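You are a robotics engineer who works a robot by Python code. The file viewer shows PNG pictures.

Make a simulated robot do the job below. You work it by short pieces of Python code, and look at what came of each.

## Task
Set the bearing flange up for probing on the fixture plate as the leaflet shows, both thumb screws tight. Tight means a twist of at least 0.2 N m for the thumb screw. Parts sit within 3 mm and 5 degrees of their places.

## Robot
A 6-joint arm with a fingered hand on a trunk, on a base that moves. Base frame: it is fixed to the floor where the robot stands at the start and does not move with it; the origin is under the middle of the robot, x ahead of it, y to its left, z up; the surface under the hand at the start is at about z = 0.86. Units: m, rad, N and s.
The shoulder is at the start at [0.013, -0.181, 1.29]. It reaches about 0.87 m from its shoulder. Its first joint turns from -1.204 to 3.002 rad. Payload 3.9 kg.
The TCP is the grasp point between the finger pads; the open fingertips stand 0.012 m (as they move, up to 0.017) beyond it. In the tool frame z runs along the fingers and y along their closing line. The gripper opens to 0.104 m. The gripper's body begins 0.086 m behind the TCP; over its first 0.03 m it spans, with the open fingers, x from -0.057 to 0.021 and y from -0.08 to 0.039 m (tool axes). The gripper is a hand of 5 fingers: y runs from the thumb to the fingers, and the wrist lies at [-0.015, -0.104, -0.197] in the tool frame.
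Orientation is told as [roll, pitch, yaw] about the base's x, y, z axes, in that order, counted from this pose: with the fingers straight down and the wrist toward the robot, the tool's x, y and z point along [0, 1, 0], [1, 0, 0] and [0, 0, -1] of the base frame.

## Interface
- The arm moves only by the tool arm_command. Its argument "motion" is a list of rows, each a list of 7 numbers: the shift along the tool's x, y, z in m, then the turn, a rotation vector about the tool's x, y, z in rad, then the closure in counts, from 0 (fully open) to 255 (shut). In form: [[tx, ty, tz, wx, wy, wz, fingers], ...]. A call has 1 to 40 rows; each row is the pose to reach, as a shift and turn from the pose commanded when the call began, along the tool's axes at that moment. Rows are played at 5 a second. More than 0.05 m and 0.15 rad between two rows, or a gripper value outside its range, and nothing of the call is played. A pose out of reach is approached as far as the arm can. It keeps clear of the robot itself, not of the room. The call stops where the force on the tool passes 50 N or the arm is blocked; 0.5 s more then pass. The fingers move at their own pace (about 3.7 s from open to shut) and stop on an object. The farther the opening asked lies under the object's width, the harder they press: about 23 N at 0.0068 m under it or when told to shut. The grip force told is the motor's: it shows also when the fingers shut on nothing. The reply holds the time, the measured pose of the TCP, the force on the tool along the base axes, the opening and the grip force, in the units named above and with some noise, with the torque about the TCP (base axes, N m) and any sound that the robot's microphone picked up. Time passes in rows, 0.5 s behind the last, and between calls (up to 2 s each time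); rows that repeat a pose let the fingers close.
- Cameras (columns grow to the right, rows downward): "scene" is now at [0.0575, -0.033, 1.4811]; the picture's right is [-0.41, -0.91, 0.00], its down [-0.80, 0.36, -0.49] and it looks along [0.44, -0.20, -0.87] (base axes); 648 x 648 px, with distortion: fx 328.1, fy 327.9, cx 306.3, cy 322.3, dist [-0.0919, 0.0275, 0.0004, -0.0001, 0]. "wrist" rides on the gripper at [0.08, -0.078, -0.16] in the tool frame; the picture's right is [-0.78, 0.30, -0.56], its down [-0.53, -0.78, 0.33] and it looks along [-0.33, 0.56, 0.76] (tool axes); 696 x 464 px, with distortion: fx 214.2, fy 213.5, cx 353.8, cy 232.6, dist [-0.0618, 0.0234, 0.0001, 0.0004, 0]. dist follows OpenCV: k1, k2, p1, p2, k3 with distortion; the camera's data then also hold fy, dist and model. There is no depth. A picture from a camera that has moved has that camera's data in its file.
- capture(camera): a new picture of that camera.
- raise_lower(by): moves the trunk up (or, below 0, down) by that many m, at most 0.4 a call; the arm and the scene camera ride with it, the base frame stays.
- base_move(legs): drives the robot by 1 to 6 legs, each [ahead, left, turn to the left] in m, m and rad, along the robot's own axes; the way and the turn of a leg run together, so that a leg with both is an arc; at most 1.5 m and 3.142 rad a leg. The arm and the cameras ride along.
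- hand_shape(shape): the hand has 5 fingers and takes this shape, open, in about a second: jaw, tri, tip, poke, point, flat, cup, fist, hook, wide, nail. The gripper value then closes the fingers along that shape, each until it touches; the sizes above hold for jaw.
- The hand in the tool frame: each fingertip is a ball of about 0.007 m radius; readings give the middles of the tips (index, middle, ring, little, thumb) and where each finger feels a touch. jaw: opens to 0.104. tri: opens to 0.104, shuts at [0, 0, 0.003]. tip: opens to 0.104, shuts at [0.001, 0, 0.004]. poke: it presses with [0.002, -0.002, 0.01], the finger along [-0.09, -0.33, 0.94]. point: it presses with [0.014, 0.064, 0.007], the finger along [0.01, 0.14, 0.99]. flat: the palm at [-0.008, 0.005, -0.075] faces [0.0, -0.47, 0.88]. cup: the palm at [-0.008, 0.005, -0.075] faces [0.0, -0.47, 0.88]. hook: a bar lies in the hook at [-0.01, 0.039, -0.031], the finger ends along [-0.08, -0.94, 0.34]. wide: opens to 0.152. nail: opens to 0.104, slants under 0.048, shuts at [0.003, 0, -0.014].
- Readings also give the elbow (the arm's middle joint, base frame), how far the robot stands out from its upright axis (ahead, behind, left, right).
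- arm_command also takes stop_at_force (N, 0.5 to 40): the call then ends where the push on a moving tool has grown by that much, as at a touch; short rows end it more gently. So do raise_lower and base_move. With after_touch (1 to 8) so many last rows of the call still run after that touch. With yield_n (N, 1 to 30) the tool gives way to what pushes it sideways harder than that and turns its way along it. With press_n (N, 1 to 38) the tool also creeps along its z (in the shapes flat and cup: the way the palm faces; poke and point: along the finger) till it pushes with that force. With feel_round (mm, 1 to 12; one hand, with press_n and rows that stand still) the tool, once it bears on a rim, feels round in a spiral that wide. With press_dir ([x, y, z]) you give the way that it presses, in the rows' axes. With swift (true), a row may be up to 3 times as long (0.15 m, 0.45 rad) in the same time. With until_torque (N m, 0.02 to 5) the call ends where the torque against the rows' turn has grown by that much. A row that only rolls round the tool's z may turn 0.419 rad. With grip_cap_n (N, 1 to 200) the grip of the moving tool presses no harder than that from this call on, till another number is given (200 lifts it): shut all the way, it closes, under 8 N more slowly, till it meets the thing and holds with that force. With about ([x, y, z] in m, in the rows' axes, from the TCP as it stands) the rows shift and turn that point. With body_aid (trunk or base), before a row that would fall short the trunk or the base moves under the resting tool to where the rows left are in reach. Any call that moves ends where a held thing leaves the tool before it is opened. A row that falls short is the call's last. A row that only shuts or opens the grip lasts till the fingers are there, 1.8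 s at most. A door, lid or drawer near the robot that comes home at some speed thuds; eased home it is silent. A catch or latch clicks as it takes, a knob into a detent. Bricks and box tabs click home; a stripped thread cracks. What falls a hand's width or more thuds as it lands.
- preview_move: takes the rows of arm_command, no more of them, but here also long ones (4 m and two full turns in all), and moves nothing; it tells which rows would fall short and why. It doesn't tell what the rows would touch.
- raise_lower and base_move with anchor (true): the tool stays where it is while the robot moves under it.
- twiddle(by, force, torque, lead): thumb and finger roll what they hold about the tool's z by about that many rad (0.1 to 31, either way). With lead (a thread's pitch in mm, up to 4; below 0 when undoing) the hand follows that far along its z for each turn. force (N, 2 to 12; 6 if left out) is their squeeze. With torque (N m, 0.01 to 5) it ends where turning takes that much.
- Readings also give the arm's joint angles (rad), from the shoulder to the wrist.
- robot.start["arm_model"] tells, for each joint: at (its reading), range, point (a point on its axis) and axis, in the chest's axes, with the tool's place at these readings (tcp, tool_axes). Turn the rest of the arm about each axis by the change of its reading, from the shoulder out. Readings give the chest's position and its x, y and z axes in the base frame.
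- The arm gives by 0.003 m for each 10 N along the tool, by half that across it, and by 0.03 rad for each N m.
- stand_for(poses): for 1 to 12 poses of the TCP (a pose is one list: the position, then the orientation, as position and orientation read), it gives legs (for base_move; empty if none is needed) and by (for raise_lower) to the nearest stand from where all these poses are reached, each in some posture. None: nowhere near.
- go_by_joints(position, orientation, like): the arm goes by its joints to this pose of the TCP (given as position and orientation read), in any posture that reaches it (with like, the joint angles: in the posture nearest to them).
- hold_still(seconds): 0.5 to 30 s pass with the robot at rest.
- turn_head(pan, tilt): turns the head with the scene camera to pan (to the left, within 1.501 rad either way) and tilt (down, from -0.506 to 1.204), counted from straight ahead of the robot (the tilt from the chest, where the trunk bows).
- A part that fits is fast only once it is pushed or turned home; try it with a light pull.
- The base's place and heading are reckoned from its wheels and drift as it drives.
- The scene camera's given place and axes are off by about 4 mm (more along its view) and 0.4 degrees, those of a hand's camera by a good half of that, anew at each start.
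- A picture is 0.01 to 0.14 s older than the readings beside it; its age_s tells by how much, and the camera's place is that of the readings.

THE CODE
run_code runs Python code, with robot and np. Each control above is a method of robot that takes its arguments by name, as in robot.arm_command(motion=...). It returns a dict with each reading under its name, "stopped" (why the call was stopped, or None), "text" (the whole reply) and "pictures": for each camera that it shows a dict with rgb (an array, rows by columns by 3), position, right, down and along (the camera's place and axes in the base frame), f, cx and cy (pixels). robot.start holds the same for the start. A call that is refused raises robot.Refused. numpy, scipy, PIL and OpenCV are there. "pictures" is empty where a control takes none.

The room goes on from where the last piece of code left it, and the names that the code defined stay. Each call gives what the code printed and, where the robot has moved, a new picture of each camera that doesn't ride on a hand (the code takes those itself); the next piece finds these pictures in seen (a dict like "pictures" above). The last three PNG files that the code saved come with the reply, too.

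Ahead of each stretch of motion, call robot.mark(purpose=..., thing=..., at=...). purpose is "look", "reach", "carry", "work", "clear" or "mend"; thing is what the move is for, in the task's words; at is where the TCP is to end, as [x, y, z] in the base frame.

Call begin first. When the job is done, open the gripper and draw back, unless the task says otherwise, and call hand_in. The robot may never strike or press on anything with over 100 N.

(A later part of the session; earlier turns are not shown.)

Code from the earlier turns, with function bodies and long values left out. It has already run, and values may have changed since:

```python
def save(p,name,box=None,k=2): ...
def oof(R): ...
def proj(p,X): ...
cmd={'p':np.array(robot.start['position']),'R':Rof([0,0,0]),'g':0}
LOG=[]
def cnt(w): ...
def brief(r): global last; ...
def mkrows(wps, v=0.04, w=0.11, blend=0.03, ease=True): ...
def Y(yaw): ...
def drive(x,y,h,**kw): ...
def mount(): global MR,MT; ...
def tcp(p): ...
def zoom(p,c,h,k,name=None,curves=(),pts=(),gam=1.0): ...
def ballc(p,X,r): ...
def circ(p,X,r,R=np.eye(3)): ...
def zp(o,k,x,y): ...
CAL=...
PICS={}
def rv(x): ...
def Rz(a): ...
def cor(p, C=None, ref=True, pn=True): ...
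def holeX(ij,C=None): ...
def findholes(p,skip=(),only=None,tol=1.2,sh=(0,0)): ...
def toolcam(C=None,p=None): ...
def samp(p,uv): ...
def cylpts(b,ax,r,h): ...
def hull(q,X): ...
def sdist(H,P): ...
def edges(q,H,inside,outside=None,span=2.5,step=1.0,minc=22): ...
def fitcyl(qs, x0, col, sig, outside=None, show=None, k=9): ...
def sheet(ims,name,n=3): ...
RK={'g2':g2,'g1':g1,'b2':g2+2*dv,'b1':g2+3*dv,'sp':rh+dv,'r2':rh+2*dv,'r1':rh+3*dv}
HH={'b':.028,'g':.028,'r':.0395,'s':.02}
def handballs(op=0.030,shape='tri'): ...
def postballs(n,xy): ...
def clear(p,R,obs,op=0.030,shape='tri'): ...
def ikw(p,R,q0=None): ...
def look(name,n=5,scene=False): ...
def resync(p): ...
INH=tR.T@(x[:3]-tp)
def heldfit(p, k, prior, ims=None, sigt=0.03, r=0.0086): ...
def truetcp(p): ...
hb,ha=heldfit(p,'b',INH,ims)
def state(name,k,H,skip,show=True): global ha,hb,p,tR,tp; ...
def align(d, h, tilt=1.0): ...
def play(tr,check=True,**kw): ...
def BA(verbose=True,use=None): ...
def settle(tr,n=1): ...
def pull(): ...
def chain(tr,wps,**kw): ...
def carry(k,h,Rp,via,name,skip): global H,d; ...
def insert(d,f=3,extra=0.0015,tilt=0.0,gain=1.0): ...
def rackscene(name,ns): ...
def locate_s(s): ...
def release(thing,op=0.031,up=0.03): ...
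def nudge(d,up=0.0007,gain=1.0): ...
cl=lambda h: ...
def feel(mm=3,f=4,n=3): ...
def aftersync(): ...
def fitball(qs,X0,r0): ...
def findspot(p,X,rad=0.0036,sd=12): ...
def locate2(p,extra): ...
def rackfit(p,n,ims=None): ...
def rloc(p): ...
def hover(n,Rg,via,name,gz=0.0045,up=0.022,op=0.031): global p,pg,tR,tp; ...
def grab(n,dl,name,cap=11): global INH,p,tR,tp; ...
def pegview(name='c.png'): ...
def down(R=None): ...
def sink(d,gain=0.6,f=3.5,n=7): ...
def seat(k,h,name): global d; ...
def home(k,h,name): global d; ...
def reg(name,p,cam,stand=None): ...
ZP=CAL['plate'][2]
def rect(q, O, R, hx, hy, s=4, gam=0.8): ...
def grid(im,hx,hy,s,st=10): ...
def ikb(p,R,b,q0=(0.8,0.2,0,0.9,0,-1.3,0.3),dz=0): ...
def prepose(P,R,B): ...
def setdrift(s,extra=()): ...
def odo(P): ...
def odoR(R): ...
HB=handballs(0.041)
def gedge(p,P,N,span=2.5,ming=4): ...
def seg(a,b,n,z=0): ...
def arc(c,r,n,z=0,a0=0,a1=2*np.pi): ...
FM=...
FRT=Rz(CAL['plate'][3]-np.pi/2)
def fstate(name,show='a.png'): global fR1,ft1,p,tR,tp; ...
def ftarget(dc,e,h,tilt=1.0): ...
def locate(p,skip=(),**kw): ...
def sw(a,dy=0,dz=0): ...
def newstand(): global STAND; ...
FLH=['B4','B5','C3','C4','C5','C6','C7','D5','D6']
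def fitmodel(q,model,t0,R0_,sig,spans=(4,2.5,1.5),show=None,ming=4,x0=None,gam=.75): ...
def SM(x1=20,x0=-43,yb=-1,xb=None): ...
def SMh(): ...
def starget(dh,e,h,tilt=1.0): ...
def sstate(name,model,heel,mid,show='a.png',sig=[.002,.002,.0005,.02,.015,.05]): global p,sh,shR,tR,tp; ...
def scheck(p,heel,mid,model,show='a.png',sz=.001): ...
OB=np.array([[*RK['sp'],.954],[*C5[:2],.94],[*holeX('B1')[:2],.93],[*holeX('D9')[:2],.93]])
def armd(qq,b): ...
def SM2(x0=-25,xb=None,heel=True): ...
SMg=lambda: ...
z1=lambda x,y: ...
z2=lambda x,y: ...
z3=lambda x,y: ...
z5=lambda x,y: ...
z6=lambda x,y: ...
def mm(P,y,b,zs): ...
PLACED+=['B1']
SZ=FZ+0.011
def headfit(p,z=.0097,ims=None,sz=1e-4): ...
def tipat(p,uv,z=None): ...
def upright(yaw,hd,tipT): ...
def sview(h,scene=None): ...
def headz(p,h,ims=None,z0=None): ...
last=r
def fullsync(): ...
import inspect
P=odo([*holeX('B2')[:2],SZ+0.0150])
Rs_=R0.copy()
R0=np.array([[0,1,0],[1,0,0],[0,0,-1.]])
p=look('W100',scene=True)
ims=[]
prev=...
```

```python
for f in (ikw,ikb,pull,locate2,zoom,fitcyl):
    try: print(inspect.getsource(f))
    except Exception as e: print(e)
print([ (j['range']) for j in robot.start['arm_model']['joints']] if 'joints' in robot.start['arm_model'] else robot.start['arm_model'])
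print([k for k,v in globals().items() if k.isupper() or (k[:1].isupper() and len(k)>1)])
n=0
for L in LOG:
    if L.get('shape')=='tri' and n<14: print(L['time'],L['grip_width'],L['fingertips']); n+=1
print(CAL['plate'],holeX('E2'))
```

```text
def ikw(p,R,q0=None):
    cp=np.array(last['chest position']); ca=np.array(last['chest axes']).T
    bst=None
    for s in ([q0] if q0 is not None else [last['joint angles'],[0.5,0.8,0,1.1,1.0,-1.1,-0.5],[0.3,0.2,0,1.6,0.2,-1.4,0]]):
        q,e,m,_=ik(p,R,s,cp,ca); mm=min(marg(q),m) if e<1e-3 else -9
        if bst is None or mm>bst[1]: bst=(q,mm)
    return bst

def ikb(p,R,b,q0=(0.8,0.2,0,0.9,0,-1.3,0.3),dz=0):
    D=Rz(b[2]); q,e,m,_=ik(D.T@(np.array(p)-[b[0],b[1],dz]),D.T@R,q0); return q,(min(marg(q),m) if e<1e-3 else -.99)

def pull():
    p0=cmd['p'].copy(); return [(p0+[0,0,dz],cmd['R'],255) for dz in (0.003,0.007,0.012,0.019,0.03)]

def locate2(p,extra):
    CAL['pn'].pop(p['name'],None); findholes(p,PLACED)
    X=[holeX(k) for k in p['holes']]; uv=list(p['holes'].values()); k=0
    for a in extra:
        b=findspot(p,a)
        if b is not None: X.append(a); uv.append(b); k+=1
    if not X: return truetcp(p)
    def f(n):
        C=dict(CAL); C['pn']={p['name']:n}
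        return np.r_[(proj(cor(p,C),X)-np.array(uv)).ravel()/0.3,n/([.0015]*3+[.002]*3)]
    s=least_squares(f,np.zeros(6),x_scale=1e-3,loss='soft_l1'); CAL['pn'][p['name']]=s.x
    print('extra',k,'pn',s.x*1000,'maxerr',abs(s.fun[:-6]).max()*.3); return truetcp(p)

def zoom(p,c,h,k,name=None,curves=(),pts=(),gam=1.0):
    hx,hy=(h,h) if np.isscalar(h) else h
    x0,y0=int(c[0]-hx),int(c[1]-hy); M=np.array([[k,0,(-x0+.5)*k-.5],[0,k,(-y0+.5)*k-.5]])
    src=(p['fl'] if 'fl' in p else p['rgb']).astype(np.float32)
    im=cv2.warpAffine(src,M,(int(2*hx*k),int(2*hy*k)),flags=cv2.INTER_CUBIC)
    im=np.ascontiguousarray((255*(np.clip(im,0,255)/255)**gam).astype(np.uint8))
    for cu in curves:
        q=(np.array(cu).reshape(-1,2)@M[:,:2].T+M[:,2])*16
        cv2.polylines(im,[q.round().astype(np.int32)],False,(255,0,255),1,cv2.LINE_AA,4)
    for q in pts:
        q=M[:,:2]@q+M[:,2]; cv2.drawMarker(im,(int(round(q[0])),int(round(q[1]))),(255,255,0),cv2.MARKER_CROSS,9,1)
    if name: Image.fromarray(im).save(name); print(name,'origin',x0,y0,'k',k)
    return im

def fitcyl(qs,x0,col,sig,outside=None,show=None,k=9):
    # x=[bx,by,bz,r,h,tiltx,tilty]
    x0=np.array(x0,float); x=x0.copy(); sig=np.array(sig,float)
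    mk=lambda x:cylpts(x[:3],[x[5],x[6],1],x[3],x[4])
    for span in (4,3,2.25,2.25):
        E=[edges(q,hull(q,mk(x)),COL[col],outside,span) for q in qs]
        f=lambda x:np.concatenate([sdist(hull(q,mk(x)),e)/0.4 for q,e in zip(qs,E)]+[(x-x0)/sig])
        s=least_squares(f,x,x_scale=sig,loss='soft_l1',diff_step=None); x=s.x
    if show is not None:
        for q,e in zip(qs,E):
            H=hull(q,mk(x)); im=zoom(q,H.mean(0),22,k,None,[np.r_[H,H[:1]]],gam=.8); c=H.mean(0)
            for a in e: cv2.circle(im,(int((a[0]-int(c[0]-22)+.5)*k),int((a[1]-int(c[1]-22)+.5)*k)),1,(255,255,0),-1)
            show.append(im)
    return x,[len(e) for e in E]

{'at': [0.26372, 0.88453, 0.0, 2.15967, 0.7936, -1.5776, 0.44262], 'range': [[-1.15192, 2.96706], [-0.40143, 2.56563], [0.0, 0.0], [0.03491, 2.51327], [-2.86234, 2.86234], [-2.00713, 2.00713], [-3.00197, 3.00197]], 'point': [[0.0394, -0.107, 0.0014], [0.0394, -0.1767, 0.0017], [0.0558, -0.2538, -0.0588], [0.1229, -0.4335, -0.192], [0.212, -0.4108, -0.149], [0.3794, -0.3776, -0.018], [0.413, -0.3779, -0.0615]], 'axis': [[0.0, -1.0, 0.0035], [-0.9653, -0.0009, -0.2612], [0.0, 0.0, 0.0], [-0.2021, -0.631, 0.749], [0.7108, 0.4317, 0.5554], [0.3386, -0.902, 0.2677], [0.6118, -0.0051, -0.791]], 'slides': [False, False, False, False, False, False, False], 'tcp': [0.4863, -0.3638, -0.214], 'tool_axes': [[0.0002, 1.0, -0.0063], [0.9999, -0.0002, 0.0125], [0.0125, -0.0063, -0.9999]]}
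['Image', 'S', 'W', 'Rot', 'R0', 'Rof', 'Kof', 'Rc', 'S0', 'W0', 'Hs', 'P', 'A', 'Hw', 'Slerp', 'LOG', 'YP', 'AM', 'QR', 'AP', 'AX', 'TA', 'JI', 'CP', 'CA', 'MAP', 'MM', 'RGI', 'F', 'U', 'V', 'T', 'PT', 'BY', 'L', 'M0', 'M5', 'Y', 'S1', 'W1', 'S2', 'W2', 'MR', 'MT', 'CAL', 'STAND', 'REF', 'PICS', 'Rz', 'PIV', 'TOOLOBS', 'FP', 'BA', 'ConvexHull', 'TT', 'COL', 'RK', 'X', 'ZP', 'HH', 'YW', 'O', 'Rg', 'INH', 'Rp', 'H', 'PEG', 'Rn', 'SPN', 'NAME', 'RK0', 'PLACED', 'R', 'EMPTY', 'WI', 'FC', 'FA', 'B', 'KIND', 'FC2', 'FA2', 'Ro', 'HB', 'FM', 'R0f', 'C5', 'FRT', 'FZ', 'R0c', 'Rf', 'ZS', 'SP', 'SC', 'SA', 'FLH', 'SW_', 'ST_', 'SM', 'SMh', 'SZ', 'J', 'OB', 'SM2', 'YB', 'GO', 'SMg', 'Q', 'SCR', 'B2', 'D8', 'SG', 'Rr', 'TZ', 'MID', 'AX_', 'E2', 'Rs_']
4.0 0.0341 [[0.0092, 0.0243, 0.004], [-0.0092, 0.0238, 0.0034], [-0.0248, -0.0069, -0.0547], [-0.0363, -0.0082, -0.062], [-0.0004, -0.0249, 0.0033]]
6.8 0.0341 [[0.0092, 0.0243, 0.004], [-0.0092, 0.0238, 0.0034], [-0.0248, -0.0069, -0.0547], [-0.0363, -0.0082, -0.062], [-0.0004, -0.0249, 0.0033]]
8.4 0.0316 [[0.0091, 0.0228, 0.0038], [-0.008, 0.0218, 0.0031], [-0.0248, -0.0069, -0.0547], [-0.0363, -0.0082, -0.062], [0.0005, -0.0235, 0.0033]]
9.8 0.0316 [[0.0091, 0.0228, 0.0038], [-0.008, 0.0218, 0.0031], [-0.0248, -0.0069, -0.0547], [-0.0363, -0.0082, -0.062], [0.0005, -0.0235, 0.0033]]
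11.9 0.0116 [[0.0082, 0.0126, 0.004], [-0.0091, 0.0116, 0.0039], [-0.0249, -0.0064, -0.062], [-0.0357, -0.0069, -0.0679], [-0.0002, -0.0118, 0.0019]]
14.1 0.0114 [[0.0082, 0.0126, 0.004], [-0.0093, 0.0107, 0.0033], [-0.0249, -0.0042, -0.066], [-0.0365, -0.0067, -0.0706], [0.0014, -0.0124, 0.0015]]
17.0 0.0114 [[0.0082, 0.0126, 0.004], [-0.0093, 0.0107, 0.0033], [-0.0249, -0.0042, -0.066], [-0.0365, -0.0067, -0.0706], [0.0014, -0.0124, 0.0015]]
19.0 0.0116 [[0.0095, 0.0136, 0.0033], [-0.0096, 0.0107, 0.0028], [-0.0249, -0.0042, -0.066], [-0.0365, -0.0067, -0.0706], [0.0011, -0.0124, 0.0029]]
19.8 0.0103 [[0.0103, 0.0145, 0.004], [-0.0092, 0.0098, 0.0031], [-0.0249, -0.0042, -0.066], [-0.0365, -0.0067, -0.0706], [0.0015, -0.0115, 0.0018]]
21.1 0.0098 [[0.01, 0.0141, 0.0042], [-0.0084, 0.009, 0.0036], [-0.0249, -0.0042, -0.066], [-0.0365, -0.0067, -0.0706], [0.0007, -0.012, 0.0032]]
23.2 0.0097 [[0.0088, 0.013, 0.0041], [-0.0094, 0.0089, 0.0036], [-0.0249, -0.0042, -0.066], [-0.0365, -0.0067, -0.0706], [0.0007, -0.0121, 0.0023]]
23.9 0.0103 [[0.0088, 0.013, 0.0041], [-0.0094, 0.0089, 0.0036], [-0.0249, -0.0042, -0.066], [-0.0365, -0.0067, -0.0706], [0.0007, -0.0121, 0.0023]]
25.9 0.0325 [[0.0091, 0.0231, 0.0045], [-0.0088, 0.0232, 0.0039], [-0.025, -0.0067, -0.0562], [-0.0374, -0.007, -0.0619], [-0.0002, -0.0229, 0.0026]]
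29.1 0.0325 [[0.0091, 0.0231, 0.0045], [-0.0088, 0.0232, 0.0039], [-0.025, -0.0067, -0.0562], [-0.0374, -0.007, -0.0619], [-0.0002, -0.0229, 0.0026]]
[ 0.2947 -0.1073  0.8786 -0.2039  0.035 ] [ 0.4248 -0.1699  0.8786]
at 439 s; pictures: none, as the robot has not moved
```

```python
print('FM',FM,'\nFLH',FLH,'HB',HB,'FRT',FRT, 'OB',type(OB), getattr(OB,'shape',None))
# pictures in which the sphere is seen well
Xb=np.r_[RK['sp'],ZP+.03]; cand=[]
for k,q in PICS.items():
    try: c=cor(q)
    except Exception as e: continue
    v=Xb-c['position']; dd=np.linalg.norm(v); ca=v@c['along']/dd
    if ca>0.6 and dd<0.3: cand.append((k,round(dd,3),round(ca,2)))
print(cand)
ims=[]
for k,_,_ in cand[:12]:
    q=PICS[k]; c=cor(q); Hh=hull(c,cylpts(np.r_[RK['sp'],ZP],[0,0,1],.008,.02)); Hb=ballc(c,np.r_[RK['sp'],.943],.0105)
    ims.append(zoom(q,proj(c,Xb),50,4,None,[np.r_[Hh,Hh[:1]],Hb],gam=.7))
sheet(ims,'a.png',4)
for yw in(-.6,-.45,-.3,-.15,0,.15,.3,.45):
    a=ikw(odo([*RK['sp'],ZP+.016]),Y(yw)); a2=ikw(odo([*RK['sp'],ZP+.12]),Y(yw)); b=ikw(odo(holeX('E2')+[0,0,.016]),Y(yw)); b2=ikw(odo(holeX('E2')+[0,0,.12]),Y(yw))
    print(yw,a[0].round(2),round(a[1],2),round(a2[1],2),b[0].round(2),round(b[1],2),round(b2[1],2))
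```

```text
1,  0.0123,  0.021 ],
       [ 0.0037,  0.0137,  0.021 ],
       [ 0.    ,  0.0142,  0.021 ],
       [-0.0037,  0.0137,  0.021 ],
       [-0.0071,  0.0123,  0.021 ],
       [-0.01  ,  0.01  ,  0.021 ],
       [-0.0123,  0.0071,  0.021 ],
       [-0.0137,  0.0037,  0.021 ],
       [-0.0142,  0.    ,  0.021 ],
       [-0.0137, -0.0037,  0.021 ],
       [-0.0123, -0.0071,  0.021 ],
       [-0.01  , -0.01  ,  0.021 ],
       [-0.0071, -0.0123,  0.021 ],
       [-0.0037, -0.0137,  0.021 ],
       [-0.    , -0.0142,  0.021 ],
       [ 0.0037, -0.0137,  0.021 ],
       [ 0.0071, -0.0123,  0.021 ],
       [ 0.01  , -0.01  ,  0.021 ],
       [ 0.0123, -0.0071,  0.021 ],
       [ 0.0137, -0.0037,  0.021 ]]), array([[-0.    ,  1.    ,  0.    ],
       [-0.2588,  0.9659,  0.    ],
       [-0.5   ,  0.866 ,  0.    ],
       [-0.7071,  0.7071,  0.    ],
       [-0.866 ,  0.5   ,  0.    ],
       [-0.9659,  0.2588,  0.    ],
       [-1.    ,  0.    ,  0.    ],
       [-0.9659, -0.2588,  0.    ],
       [-0.866 , -0.5   ,  0.    ],
       [-0.7071, -0.7071,  0.    ],
       [-0.5   , -0.866 ,  0.    ],
       [-0.2588, -0.9659,  0.    ],
       [-0.    , -1.    ,  0.    ],
       [ 0.2588, -0.9659,  0.    ],
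       [ 0.5   , -0.866 ,  0.    ],
       [ 0.7071, -0.7071,  0.    ],
       [ 0.866 , -0.5   ,  0.    ],
       [ 0.9659, -0.2588,  0.    ],
       [ 1.    , -0.    ,  0.    ],
       [ 0.9659,  0.2588,  0.    ],
       [ 0.866 ,  0.5   ,  0.    ],
       [ 0.7071,  0.7071,  0.    ],
       [ 0.5   ,  0.866 ,  0.    ],
       [ 0.2588,  0.9659,  0.    ]]))] 
FLH ['B4', 'B5', 'C3', 'C4', 'C5', 'C6', 'C7', 'D5', 'D6'] HB [[ 0.009   0.0275  0.004   0.007 ]
 [ 0.0091  0.0281  0.0016  0.0072]
 [ 0.0093  0.0287 -0.0007  0.0074]
 [ 0.0094  0.0293 -0.0031  0.0076]
 [ 0.0096  0.03   -0.0054  0.0079]
 [ 0.0097  0.0306 -0.0078  0.0081]
 [ 0.0099  0.0312 -0.0101  0.0083]
 [ 0.01    0.0318 -0.0125  0.0085]
 [ 0.01    0.0318 -0.0125  0.0085]
 [ 0.0101  0.0323 -0.0163  0.0086]
 [ 0.0103  0.0327 -0.0201  0.0088]
 [ 0.0104  0.0332 -0.0239  0.0089]
 [ 0.0106  0.0337 -0.0276  0.0091]
 [ 0.0107  0.0341 -0.0314  0.0092]
 [ 0.0109  0.0346 -0.0352  0.0094]
 [ 0.011   0.0351 -0.039   0.0095]
 [ 0.011   0.0351 -0.039   0.0095]
 [ 0.0111  0.0336 -0.0449  0.0097]
 [ 0.0113  0.0322 -0.0507  0.0099]
 [ 0.0114  0.0307 -0.0566  0.0101]
 [ 0.0116  0.0293 -0.0624  0.0104]
 [ 0.0117  0.0279 -0.0683  0.0106]
 [ 0.0119  0.0264 -0.0741  0.0108]
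 [ 0.012   0.025  -0.08    0.011 ]
 [-0.009   0.0275  0.0035  0.007 ]
 [-0.009   0.0285  0.0011  0.0072]
 [-0.009   0.0296 -0.0012  0.0074]
 [-0.009   0.0306 -0.0036  0.0076]
 [-0.009   0.0317 -0.0059  0.0079]
 [-0.009   0.0327 -0.0083  0.0081]
 [-0.009   0.0338 -0.0106  0.0083]
 [-0.009   0.0348 -0.013   0.0085]
 [-0.009   0.0348 -0.013   0.0085]
 [-0.009   0.0357 -0.017   0.0086]
 [-0.009   0.0366 -0.021   0.0088]
 [-0.009   0.0375 -0.025   0.0089]
 [-0.009   0.0384 -0.029   0.0091]
 [-0.009   0.0393 -0.033   0.0092]
 [-0.009   0.0402 -0.037   0.0094]
 [-0.009   0.0411 -0.041   0.0095]
 [-0.009   0.0411 -0.041   0.0095]
 [-0.009   0.0392 -0.0466  0.0097]
 [-0.009   0.0373 -0.0521  0.0099]
 [-0.009   0.0355 -0.0577  0.0101]
 [-0.009   0.0336 -0.0633  0.0104]
 [-0.009   0.0317 -0.0689  0.0106]
 [-0.009   0.0299 -0.0744  0.0108]
 [-0.009   0.028  -0.08    0.011 ]
 [-0.029   0.025  -0.08    0.01  ]
 [-0.0289  0.0246 -0.0743  0.0099]
 [-0.0287  0.0241 -0.0686  0.0099]
 [-0.0286  0.0237 -0.0629  0.0098]
 [-0.0284  0.0233 -0.0571  0.0097]
 [-0.0283  0.0229 -0.0514  0.0096]
 [-0.0281  0.0224 -0.0457  0.0096]
 [-0.028   0.022  -0.04    0.0095]
 [-0.028   0.022  -0.04    0.0095]
 [-0.0277  0.0184 -0.0397  0.0094]
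 [-0.0274  0.0149 -0.0394  0.0092]
 [-0.0271  0.0113 -0.0391  0.0091]
 [-0.0269  0.0077 -0.0389  0.0089]
 [-0.0266  0.0041 -0.0386  0.0088]
 [-0.0263  0.0006 -0.0383  0.0086]
 [-0.026  -0.003  -0.038   0.0085]
 [-0.026  -0.003  -0.038   0.0085]
 [-0.0259 -0.0036 -0.0404  0.0083]
 [-0.0257 -0.0041 -0.0429  0.0081]
 [-0.0256 -0.0047 -0.0453  0.0079]
 [-0.0254 -0.0053 -0.0477  0.0076]
 [-0.0253 -0.0059 -0.0501  0.0074]
 [-0.0251 -0.0064 -0.0526  0.0072]
 [-0.025  -0.007  -0.055   0.007 ]
 [-0.047   0.02   -0.085   0.01  ]
 [-0.0464  0.0189 -0.08    0.0099]
 [-0.0459  0.0177 -0.075   0.0097]
 [-0.0453  0.0166 -0.07    0.0096]
 [-0.0447  0.0154 -0.065   0.0094]
 [-0.0441  0.0143 -0.06    0.0093]
 [-0.0436  0.0131 -0.055   0.0091]
 [-0.043   0.012  -0.05    0.009 ]
 [-0.043   0.012  -0.05    0.009 ]
 [-0.0426  0.0096 -0.0496  0.0089]
 [-0.0421  0.0071 -0.0491  0.0087]
 [-0.0417  0.0047 -0.0487  0.0086]
 [-0.0413  0.0023 -0.0483  0.0084]
 [-0.0409 -0.0001 -0.0479  0.0083]
 [-0.0404 -0.0026 -0.0474  0.0081]
 [-0.04   -0.005  -0.047   0.008 ]
 [-0.04   -0.005  -0.047   0.008 ]
 [-0.0394 -0.0054 -0.0491  0.0079]
 [-0.0389 -0.0059 -0.0513  0.0077]
 [-0.0383 -0.0063 -0.0534  0.0076]
 [-0.0377 -0.0067 -0.0556  0.0074]
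 [-0.0371 -0.0071 -0.0577  0.0073]
 [-0.0366 -0.0076 -0.0599  0.0071]
 [-0.036  -0.008  -0.062   0.007 ]
 [ 0.     -0.0285  0.003   0.007 ]
 [ 0.0001 -0.0299 -0.0006  0.0074]
 [ 0.0003 -0.0313 -0.0041  0.0079]
 [ 0.0004 -0.0327 -0.0077  0.0083]
 [ 0.0006 -0.0342 -0.0113  0.0087]
 [ 0.0007 -0.0356 -0.0149  0.0091]
 [ 0.0009 -0.037  -0.0184  0.0096]
 [ 0.001  -0.0384 -0.022   0.01  ]
 [ 0.001  -0.0384 -0.022   0.01  ]
 [ 0.0009 -0.0386 -0.026   0.0104]
 [ 0.0007 -0.0389 -0.03    0.0109]
 [ 0.0006 -0.0391 -0.034   0.0113]
 [ 0.0004 -0.0393 -0.038   0.0117]
 [ 0.0003 -0.0395 -0.042   0.0121]
 [ 0.0001 -0.0398 -0.046   0.0126]
 [ 0.     -0.04   -0.05    0.013 ]
 [ 0.     -0.04   -0.05    0.013 ]
 [ 0.     -0.0407 -0.0557  0.014 ]
 [ 0.     -0.0414 -0.0614  0.015 ]
 [ 0.     -0.0421 -0.0671  0.016 ]
 [ 0.     -0.0429 -0.0729  0.017 ]
 [ 0.     -0.0436 -0.0786  0.018 ]
 [ 0.     -0.0443 -0.0843  0.019 ]
 [ 0.     -0.045  -0.09    0.02  ]] FRT [[-0.2025  0.9793  0.    ]
 [-0.9793 -0.2025 -0.    ]
 [-0.      0.      1.    ]] OB <class 'numpy.ndarray'> (4, 3)
[('W3', np.float64(0.249), np.float64(0.93)), ('W4', np.float64(0.227), np.float64(0.92)), ('W5', np.float64(0.227), np.float64(0.92)), ('W6', np.float64(0.269), np.float64(0.94)), ('W14', np.float64(0.251), np.float64(0.82)), ('W15', np.float64(0.232), np.float64(0.8)), ('W18', np.float64(0.237), np.float64(1.0)), ('W19', np.float64(0.217), np.float64(0.99)), ('W27', np.float64(0.207), np.float64(0.98)), ('W28', np.float64(0.19), np.float64(0.99)), ('W31', np.float64(0.242), np.float64(0.83)), ('W32', np.float64(0.22), np.float64(0.81)), ('W33', np.float64(0.278), np.float64(0.86)), ('W34a', np.float64(0.276), np.float64(0.86)), ('W34', np.float64(0.271), np.float64(0.85)), ('W35', np.float64(0.267), np.float64(0.84)), ('W36',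 np.float64(0.23), np.float64(0.92)), ('W37', np.float64(0.205), np.float64(0.92)), ('W59', np.float64(0.254), np.float64(0.62)), ('W60', np.float64(0.257), np.float64(0.64)), ('W61', np.float64(0.249), np.float64(0.62)), ('W62', np.float64(0.248), np.float64(0.62)), ('W63', np.float64(0.283), np.float64(0.67)), ('W98', np.float64(0.297), np.float64(0.79)), ('W99', np.float64(0.297), np.float64(0.79))]
-0.6 [ 0.67 -0.1   0.    1.05 -0.6  -1.33  0.97] 0.13 0.15 [ 0.62  0.34  0.    1.09 -0.16 -1.24  0.78] 0.25 0.33
-0.45 [ 0.64 -0.08  0.    1.12 -0.52 -1.29  0.8 ] 0.14 0.16 [ 0.59  0.37  0.    1.14 -0.05 -1.2   0.63] 0.27 0.35
-0.3 [ 0.61 -0.06  0.    1.19 -0.42 -1.26  0.64] 0.15 0.18 [ 0.57  0.41  0.    1.17  0.07 -1.17  0.47] 0.29 0.36
-0.15 [ 0.59 -0.03  0.    1.24 -0.31 -1.24  0.47] 0.17 0.2 [ 0.56  0.44  0.    1.19  0.2  -1.14  0.3 ] 0.3 0.37
0 [ 0.58 -0.    0.    1.28 -0.19 -1.23  0.3 ] 0.2 0.23 [ 0.55  0.48  0.    1.19  0.33 -1.13  0.13] 0.3 0.37
0.15 [ 0.58  0.03  0.    1.3  -0.06 -1.23  0.14] 0.23 0.27 [ 0.57  0.51  0.    1.17  0.47 -1.13 -0.05] 0.29 0.36
0.3 [ 0.58  0.07  0.    1.31  0.08 -1.24 -0.02] 0.27 0.31 [ 0.59  0.54  0.    1.14  0.6  -1.14 -0.25] 0.27 0.35
0.45 [ 0.6   0.1   0.    1.3   0.21 -1.25 -0.18] 0.31 0.36 [ 0.63  0.56  0.    1.07  0.72 -1.16 -0.45] 0.25 0.33
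at 439 s; pictures: a.png
```

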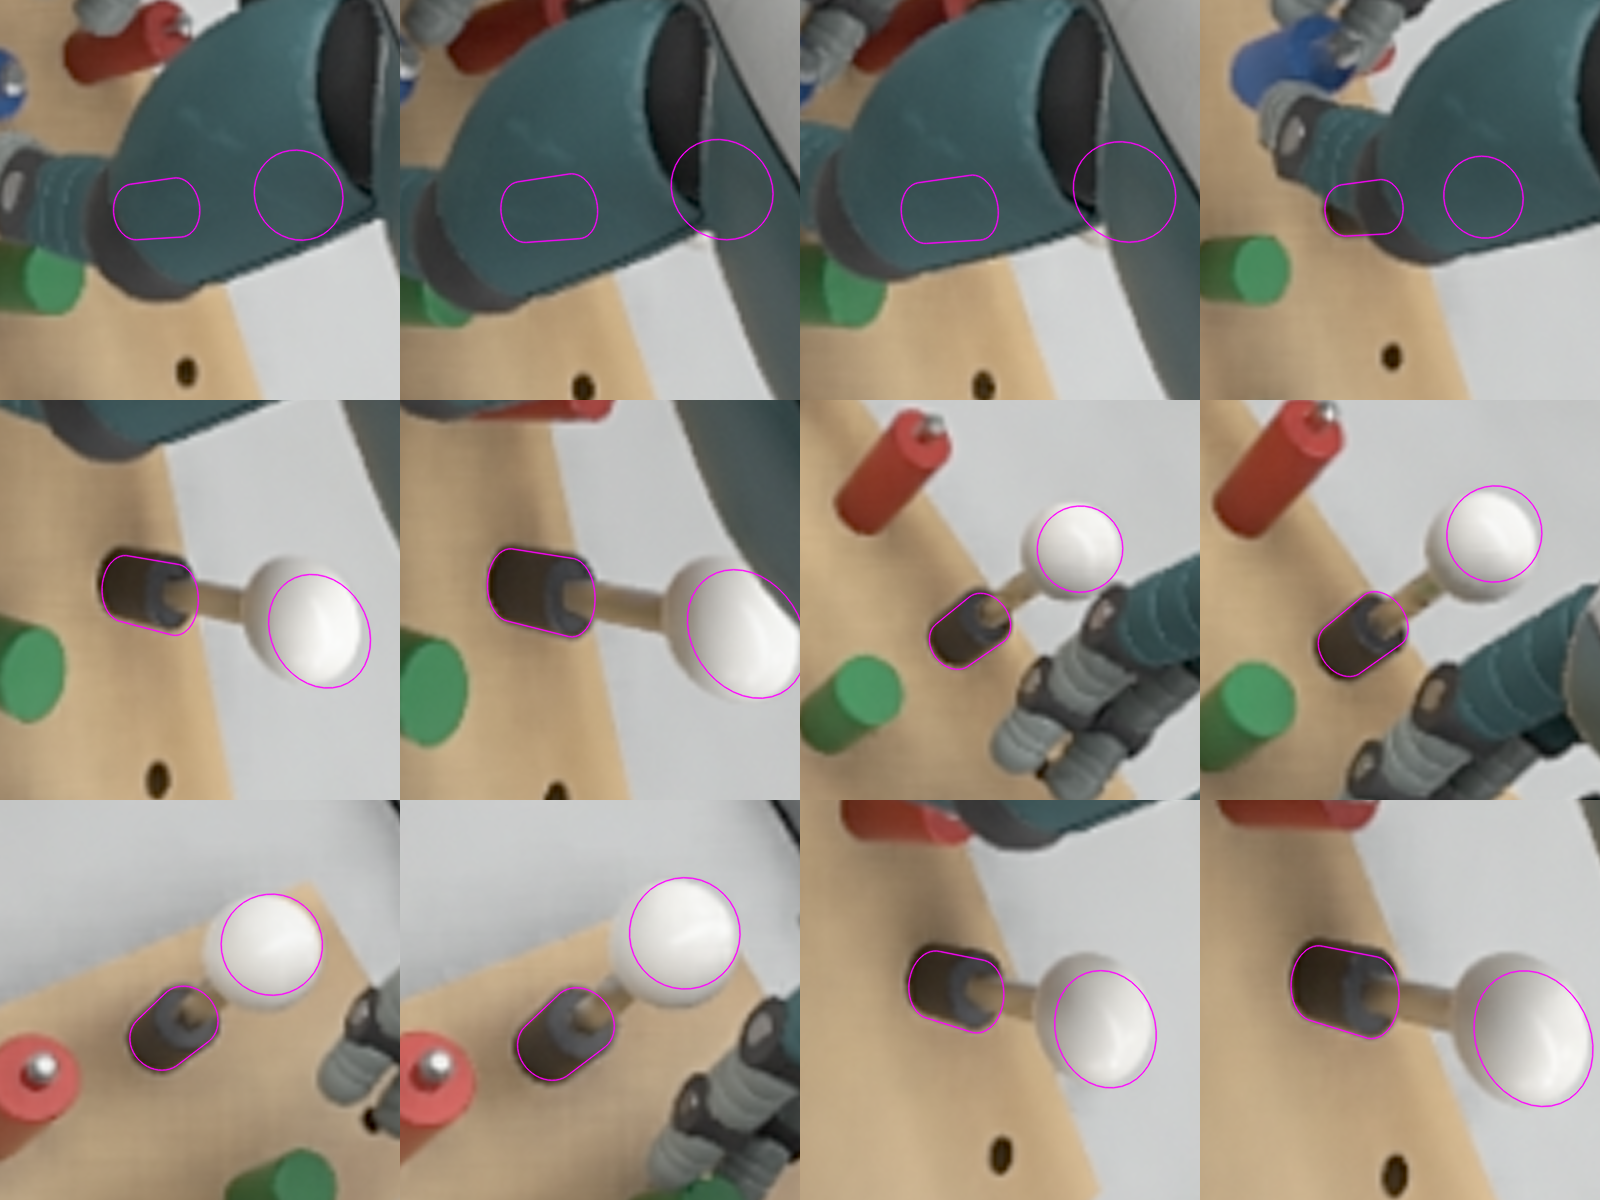

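```python
ims=[]
ks=['W14','W18','W19','W27','W28','W31','W32','W37']
for k in ks:
    q=PICS[k]; c=cor(q); Hh=hull(c,cylpts(np.r_[RK['sp'],ZP],[0,0,1],.0086,.02)); Hb=ballc(c,np.r_[RK['sp'],ZP+.0605],.013)
    ims.append(zoom(q,proj(c,Xb+[0,0,.01]),50,4,None,[np.r_[Hh,Hh[:1]],Hb],gam=.9))
sheet(ims,'a.png',4)
x,ne=fitcyl([cor(PICS[k]) for k in ks],[*RK['sp'],ZP,.0086,.02,0,0],'s',[.01,.01,1e-4,.001,.002,1e-4,1e-4]); print(x,ne)
print(type(FM),len(FM),[ (np.array(a[0]).min(0),np.array(a[0]).max(0)) if not isinstance(a[0],str) else (a[0],np.array(a[1]).min(0),np.array(a[1]).max(0)) for a in FM])
for L in LOG:
    if L.get('shape')=='tri' and L['time']<135 and L['grip_force']>5: print(L['time'],L['position'],L['orientation'],L['grip_width'],L['wrist_force'])
print(ha,hb)
```

```text
[ 0.404   0.0505  0.8787  0.0087  0.0205 -0.      0.    ] [62, 55, 51, 60, 66, 65, 74, 43]
<class 'list'> 8 [(array([-0.072, -0.05 ,  0.   ]), array([ 0.01, -0.05,  0.  ])), (array([-0.0829, -0.025 ,  0.    ]), array([-0.0526,  0.0383,  0.    ])), (array([-0.038,  0.05 ,  0.   ]), array([0.005, 0.05 , 0.   ])), (array([-0.0839, -0.039 ,  0.    ]), array([-0.0839, -0.031 ,  0.    ])), (array([-0.0833, -0.0484,  0.    ]), array([-0.0781, -0.0436,  0.    ])), (array([-0.0741, -0.0391,  0.    ]), array([-0.0659, -0.0309,  0.    ])), (array([0.0659, 0.0309, 0.    ]), array([0.0741, 0.0391, 0.    ])), (array([-0.0142, -0.0142,  0.021 ]), array([0.0142, 0.0142, 0.021 ]))]
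11.9 [0.362, 0.1042, 0.9053] [-0.005, 0.002, 0.624] 0.0116 [0.7, -0.1, 0.4]
14.1 [0.3616, 0.1057, 0.9631] [-0.005, 0.003, 0.624] 0.0114 [-0.2, -0.2, -0.3]
17.0 [0.3128, -0.1847, 0.926] [-0.001, -0.002, 0.448] 0.0114 [-0.3, 0.0, -0.8]
19.0 [0.3116, -0.1853, 0.9165] [-0.001, -0.002, 0.448] 0.0116 [-0.1, 0.2, 1.2]
19.8 [0.3123, -0.1858, 0.9188] [-0.001, -0.002, 0.448] 0.0103 [0.2, 0.4, -0.3]
21.1 [0.3123, -0.1858, 0.9185] [-0.05, -0.053, 0.448] 0.0098 [-0.6, 0.2, -0.2]
23.2 [0.3145, -0.1861, 0.9046] [-0.05, -0.053, 0.448] 0.0097 [0.1, 0.5, 1.0]
23.9 [0.3145, -0.1858, 0.9043] [-0.054, -0.054, 0.448] 0.0103 [1.3, -0.4, 2.2]
32.2 [0.3726, 0.1535, 0.9036] [-0.005, 0.001, 0.797] 0.0113 [0.8, 1.0, -0.3]
38.6 [0.3555, -0.3322, 0.9209] [-0.005, -0.007, 0.092] 0.0107 [0.3, 0.2, 0.4]
40.7 [0.3552, -0.3343, 0.9038] [-0.003, -0.006, 0.093] 0.0111 [0.6, 0.6, 2.6]
48.9 [0.3429, 0.0139, 0.9055] [-0.004, 0.0, 0.245] 0.0096 [1.1, 0.7, 0.4]
53.2 [0.3737, -0.2315, 0.9192] [-0.004, -0.002, 0.198] 0.0092 [-0.1, -0.4, 0.6]
54.7 [0.3752, -0.232, 0.9155] [-0.023, -0.036, 0.194] 0.0093 [0.5, -0.3, 0.6]
55.4 [0.3753, -0.2305, 0.9163] [-0.026, -0.034, 0.194] 0.0093 [-0.3, -0.8, -1.2]
56.5 [0.374, -0.2285, 0.9153] [-0.026, -0.034, 0.194] 0.0095 [-0.2, 0.2, 0.1]
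58.3 [0.3736, -0.229, 0.9154] [-0.027, -0.036, 0.194] 0.0096 [0.3, 0.3, 1.7]
68.3 [0.3731, -0.2294, 0.9049] [-0.015, -0.02, 0.198] 0.0101 [-0.4, 0.7, 1.4]
77.8 [0.3543, 0.0635, 0.9056] [0.005, -0.003, -1.222] 0.0091 [0.9, -1.5, 0.5]
83.4 [0.2935, -0.2852, 0.9203] [0.001, -0.007, -0.753] 0.0095 [-0.8, -1.2, 0.8]
85.0 [0.2943, -0.2836, 0.9157] [-0.018, -0.003, -0.754] 0.0084 [-0.3, 0.6, -0.4]
103.3 [0.2949, -0.2824, 0.9028] [-0.017, -0.009, -0.751] 0.0095 [2.0, -1.0, 3.1]
113.5 [0.4201, 0.143, 0.9132] [0.004, -0.004, 0.549] 0.0132 [0.1, -0.3, -0.2]
118.1 [0.3229, -0.1131, 0.9272] [0.003, 0.002, 0.402] 0.012 [0.0, -0.5, -0.1]
118.7 [0.3272, -0.1124, 0.9263] [0.004, 0.002, 0.402] 0.012 [-0.7, -0.5, -0.3]
120.4 [0.325, -0.1125, 0.9168] [0.004, 0.004, 0.402] 0.0121 [-1.2, 0.2, 0.5]
121.5 [0.3256, -0.1133, 0.9114] [0.002, 0.003, 0.405] 0.0121 [0.2, -0.2, 1.5]
130.1 [0.4098, 0.0961, 0.9167] [0.008, -0.001, 0.549] 0.0116 [0.9, 0.6, 0.4]
[-0.0297 -0.0345 -0.999 ] [-0.0007 -0.0004  0.0338]
at 439 s; pictures: a.png
```

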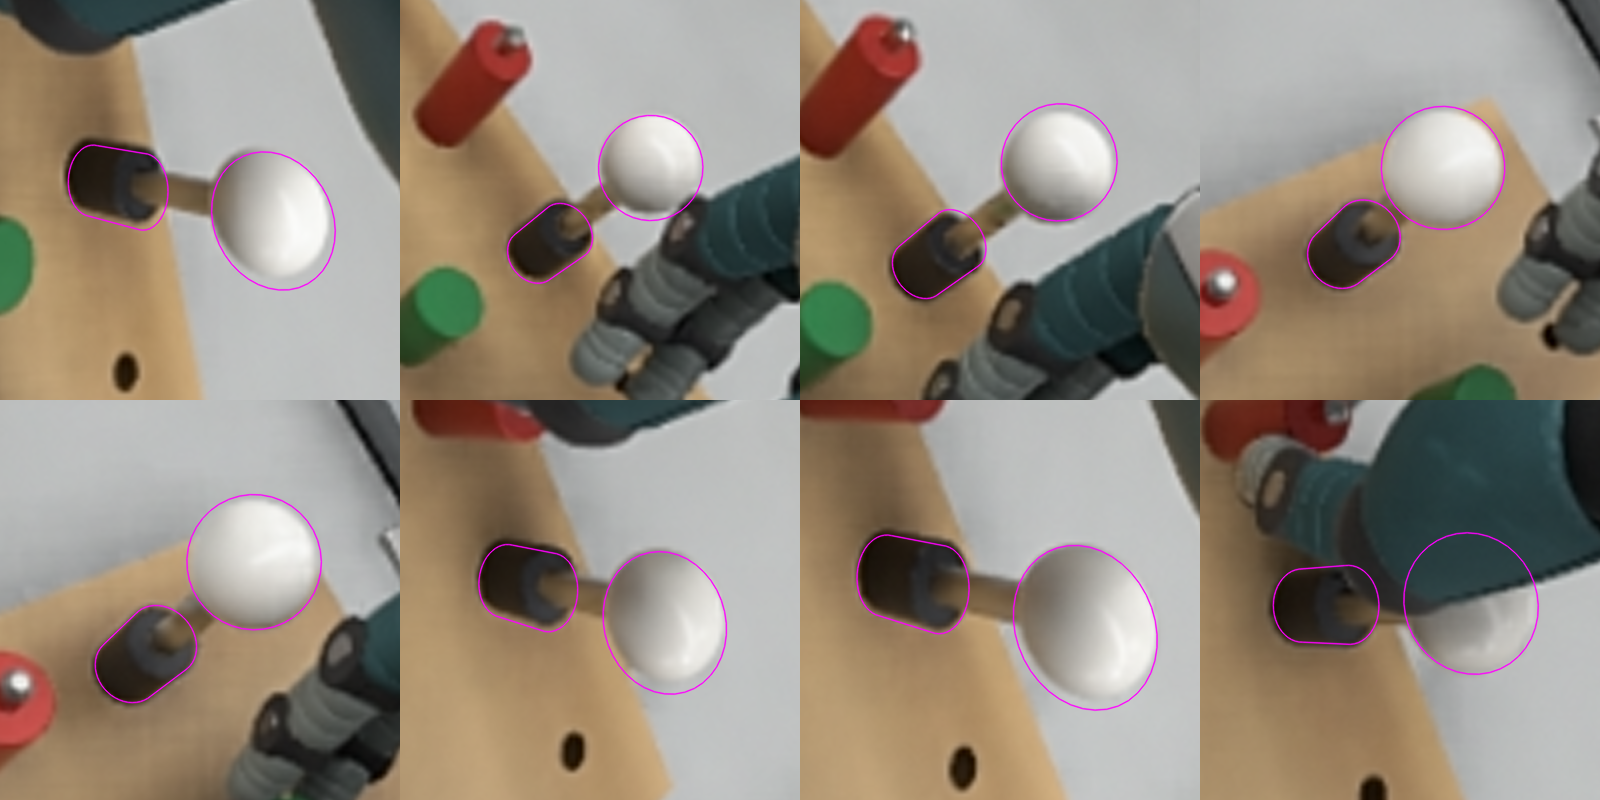

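```python
RK['sp']=np.array([0.4040,0.0503]); BALLZ=0.0605; BALLR=0.0127
ol=np.array([[-.084,-.04],[-.083,-.025],[-.0526,.0383],[-.038,.05],[.072,.05]])
pts=np.vstack([np.linspace(ol[i],ol[i+1],20) for i in range(4)])
ex=(holeX('C6')-holeX('C5'))/.035; ey=(holeX('D5')-holeX('C5'))/.035
obsF=np.array([np.r_[holeX('C5')+a*ex+b*ey+[0,0,z],0.001] for a,b in pts for z in(.029,.035,.04)]+[np.r_[holeX('B2')[:2],SZ+.011,.014]])
for yw in(-.3,-.15,0,.15,.3):
    print(yw,[round(clear(holeX('E2')+[0,0,.0165],odoR(np.eye(3)).T@Y(yw),obsF,op),4) for op in(.012,.04)])
for op in(.011,.036,.042):
    print(op,[round(clear(np.array([0,0,z]),Y(0),np.array([[0,0,BALLZ,BALLR]]),op),4) for z in(.0165,.025,.04,.05,.064,.08)])
print(cmd,last['grip_width'])
```

```text
-0.3 [np.float64(0.0257), np.float64(0.0257)]
-0.15 [np.float64(0.0287), np.float64(0.0287)]
0 [np.float64(0.0294), np.float64(0.0274)]
0.15 [np.float64(0.0254), np.float64(0.023)]
0.3 [np.float64(0.022), np.float64(0.0192)]
0.011 [np.float64(0.0053), np.float64(0.0051), np.float64(0.0024), np.float64(-0.0011), np.float64(-0.0062), np.float64(0.0016)]
0.036 [np.float64(0.0053), np.float64(0.0051), np.float64(0.0103), np.float64(0.0092), np.float64(0.0063), np.float64(0.0111)]
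0.042 [np.float64(0.0053), np.float64(0.0051), np.float64(0.0103), np.float64(0.0117), np.float64(0.0093), np.float64(0.0135)]
{'p': array([ 0.3241, -0.1408,  0.9448]), 'R': array([[ 0.436 ,  0.8999, -0.0109],
       [ 0.8999, -0.4361,  0.0004],
       [-0.0044, -0.01  , -0.9999]]), 'g': 255} 0.0178
at 439 s; pictures: none, as the robot has not moved
```

```python
p0=cmd['p'].copy(); g=cnt(.038)
robot.mark(purpose='clear',thing='thumb screw',at=list(p0+[0,0,.04]))
r=play([(p0,cmd['R'],g)]+[(p0+[0,0,z],cmd['R'],g) for z in(0.005,.018,.032,.04)],grip_cap_n=11)
pg=odo([*RK['sp'],ZP+.0165]); robot.mark(purpose='reach',thing='datum sphere',at=list(pg))
r=robot.hand_shape(shape='tri'); brief(r); cmd['g']=0; print(r['fingertips'])
p=look('W101',scene=True); tp,tR=rloc(p); ims=[]; x=rackfit(p,'sp',ims); 
x2,ne=fitcyl([cor(PICS['SW101'])],[*RK['sp'],ZP,.0086,.02,0,0],'s',[.01,.01,1e-4,.0003,.0005,1e-4,1e-4],show=ims); print(x2[:2]-RK['sp'],ne)
sheet(ims,'a.png',2); save(p['rgb'],'b.png')
```

```text
time: 440.9 | position: [0.3255, -0.1415, 0.9829] | orientation: [-0.008, 0.014, -0.446] | wrist_force: [0.2, -0.5, 0.1] | moment: [-0.02, 0.01, 0.01] | grip_width: 0.0393 | grip_force: 0.1 | joint angles: [0.353, 0.464, 0.0, 1.824, 0.04, -1.684, 0.707] | joints allow a turn about the tool's z of: [1.047, -2.094]
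time: 441.8 | position: [0.3253, -0.1412, 0.9832] | orientation: [-0.008, 0.014, -0.447] | wrist_force: [-0.1, 0.3, -0.1] | moment: [-0.01, 0.0, -0.02] | grip_width: 0.1004 | grip_force: 0.0 | joint angles: [0.354, 0.463, 0.0, 1.824, 0.04, -1.688, 0.705]
[[0.0077, 0.0581, 0.0033], [-0.0097, 0.0549, 0.0036], [-0.0249, -0.0061, -0.0565], [-0.0358, -0.0081, -0.0621], [0.0002, -0.0585, 0.0023]]
W101 tcp [ 0.3252 -0.1397  0.9837] [-0.0075  0.0157 -0.4488] cmd [ 0.3241 -0.1408  0.9848] [-0.0044  0.01   -0.4512]
W101 holes 10 median offset [-1.2887 -0.5076]
extra 3 pn [-0.4804 -2.0179 -0.469  -0.4936  0.0261  0.3888] maxerr 0.30147588736269887
sp [0.4038 0.0495 0.8786 0.0088 0.0199] d [-0.2473 -0.7983] [95]
[-0.0001 -0.0003] [19]
at 442 s; pictures: scene, a.png, b.png
```

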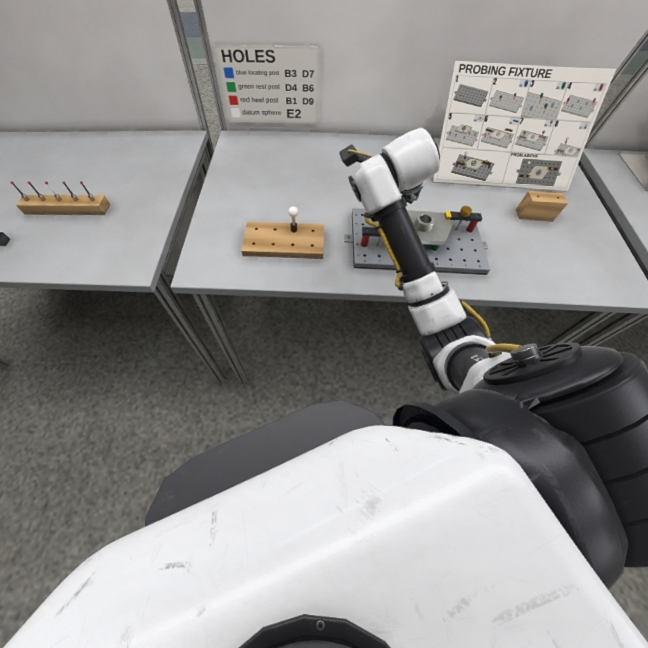

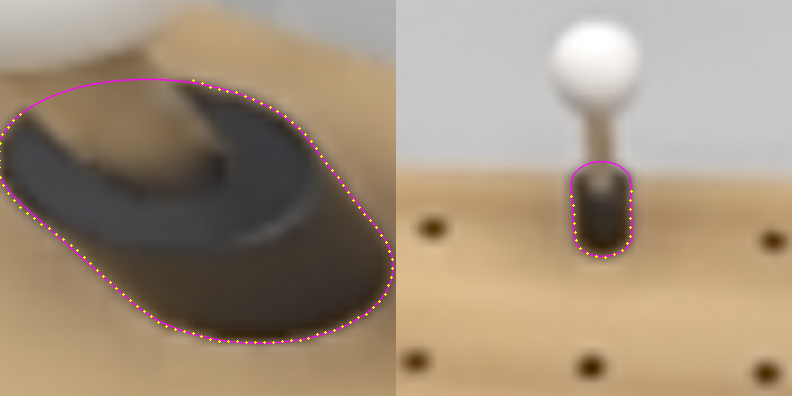

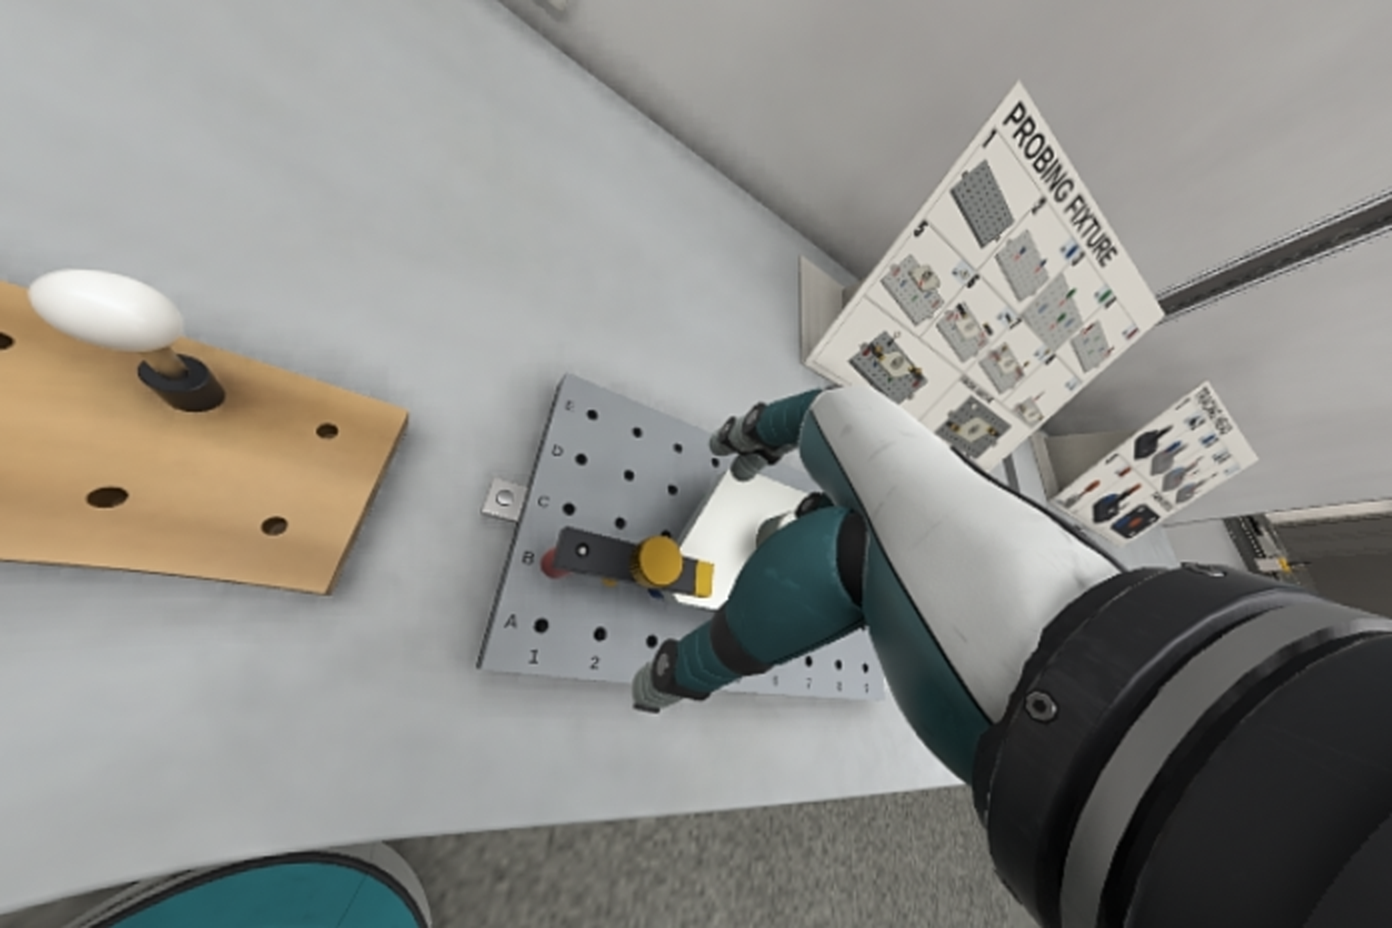

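```python
RK['sp']=np.array([0.4039,0.0499])
Rg=Y(0.15); off=-Rg[:,1]*0.001
pg=odo([*RK['sp'],ZP+.0160])+off; g=cnt(.039); up=0.020
tr=mkrows([(pg+[0,0,0.095],Rg,g),(pg+[0,0,up+.008],None,None)],v=0.032,blend=0.035)+[(pg+[0,0,up+.003],Rg,g),(pg+[0,0,up],Rg,g)]
ob=np.array([[*odo([*RK['sp'],ZP+BALLZ]),BALLR]]); print(len(tr),[round(clear(a[0],a[1],ob,.039),3) for a in tr])
r=play(tr)
p=look('W102',4,scene=True); tp,tR=rloc(p); ims=[]; x=rackfit(p,'sp',ims)
tg=np.r_[x[:2],ZP+.016]+off*[1,1,0]; print('true',tp,oof(tR),'to go',(tg-tp)*1000)
sheet(ims,'a.png',1); zoom(p,(365,280),(90,70),5,'b.png',gam=.8);
```

```text
13 [np.float64(0.185), np.float64(0.163), np.float64(0.13), np.float64(0.099), np.float64(0.07), np.float64(0.045), np.float64(0.031), np.float64(0.024), np.float64(0.009), np.float64(0.009), np.float64(0.011), np.float64(0.01), np.float64(0.008)]
time: 444.9 | position: [0.4027, 0.0589, 0.9123] | orientation: [-0.003, 0.003, 0.154] | wrist_force: [-0.4, -0.5, -0.7] | moment: [0.0, 0.02, -0.04] | grip_width: 0.0379 | grip_force: 0.1 | joint angles: [0.597, 0.03, 0.0, 1.34, -0.061, -1.286, 0.131] | joints allow a turn about the tool's z of: [1.571, -1.396]
W102 tcp [0.4019 0.0599 0.912 ] [-0.0009  0.0059  0.1536] cmd [0.4007 0.0594 0.9146] [0.   0.   0.15]
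W102 holes 4 median offset [-0.2375 -0.1435]
extra 6 pn [-0.1547 -0.8739 -1.149  -2.3789  0.4009  1.7667] maxerr 0.409688842372816
sp [0.4032 0.05   0.8786 0.0086 0.0204] d [-0.7113  0.0866] [66]
true [0.404  0.0492 0.911 ] [-0.0032  0.0067  0.1334] to go [ -1.7993   0.5986 -16.3673]
b.png origin 275 210 k 5
at 445 s; pictures: scene, a.png, b.png
```

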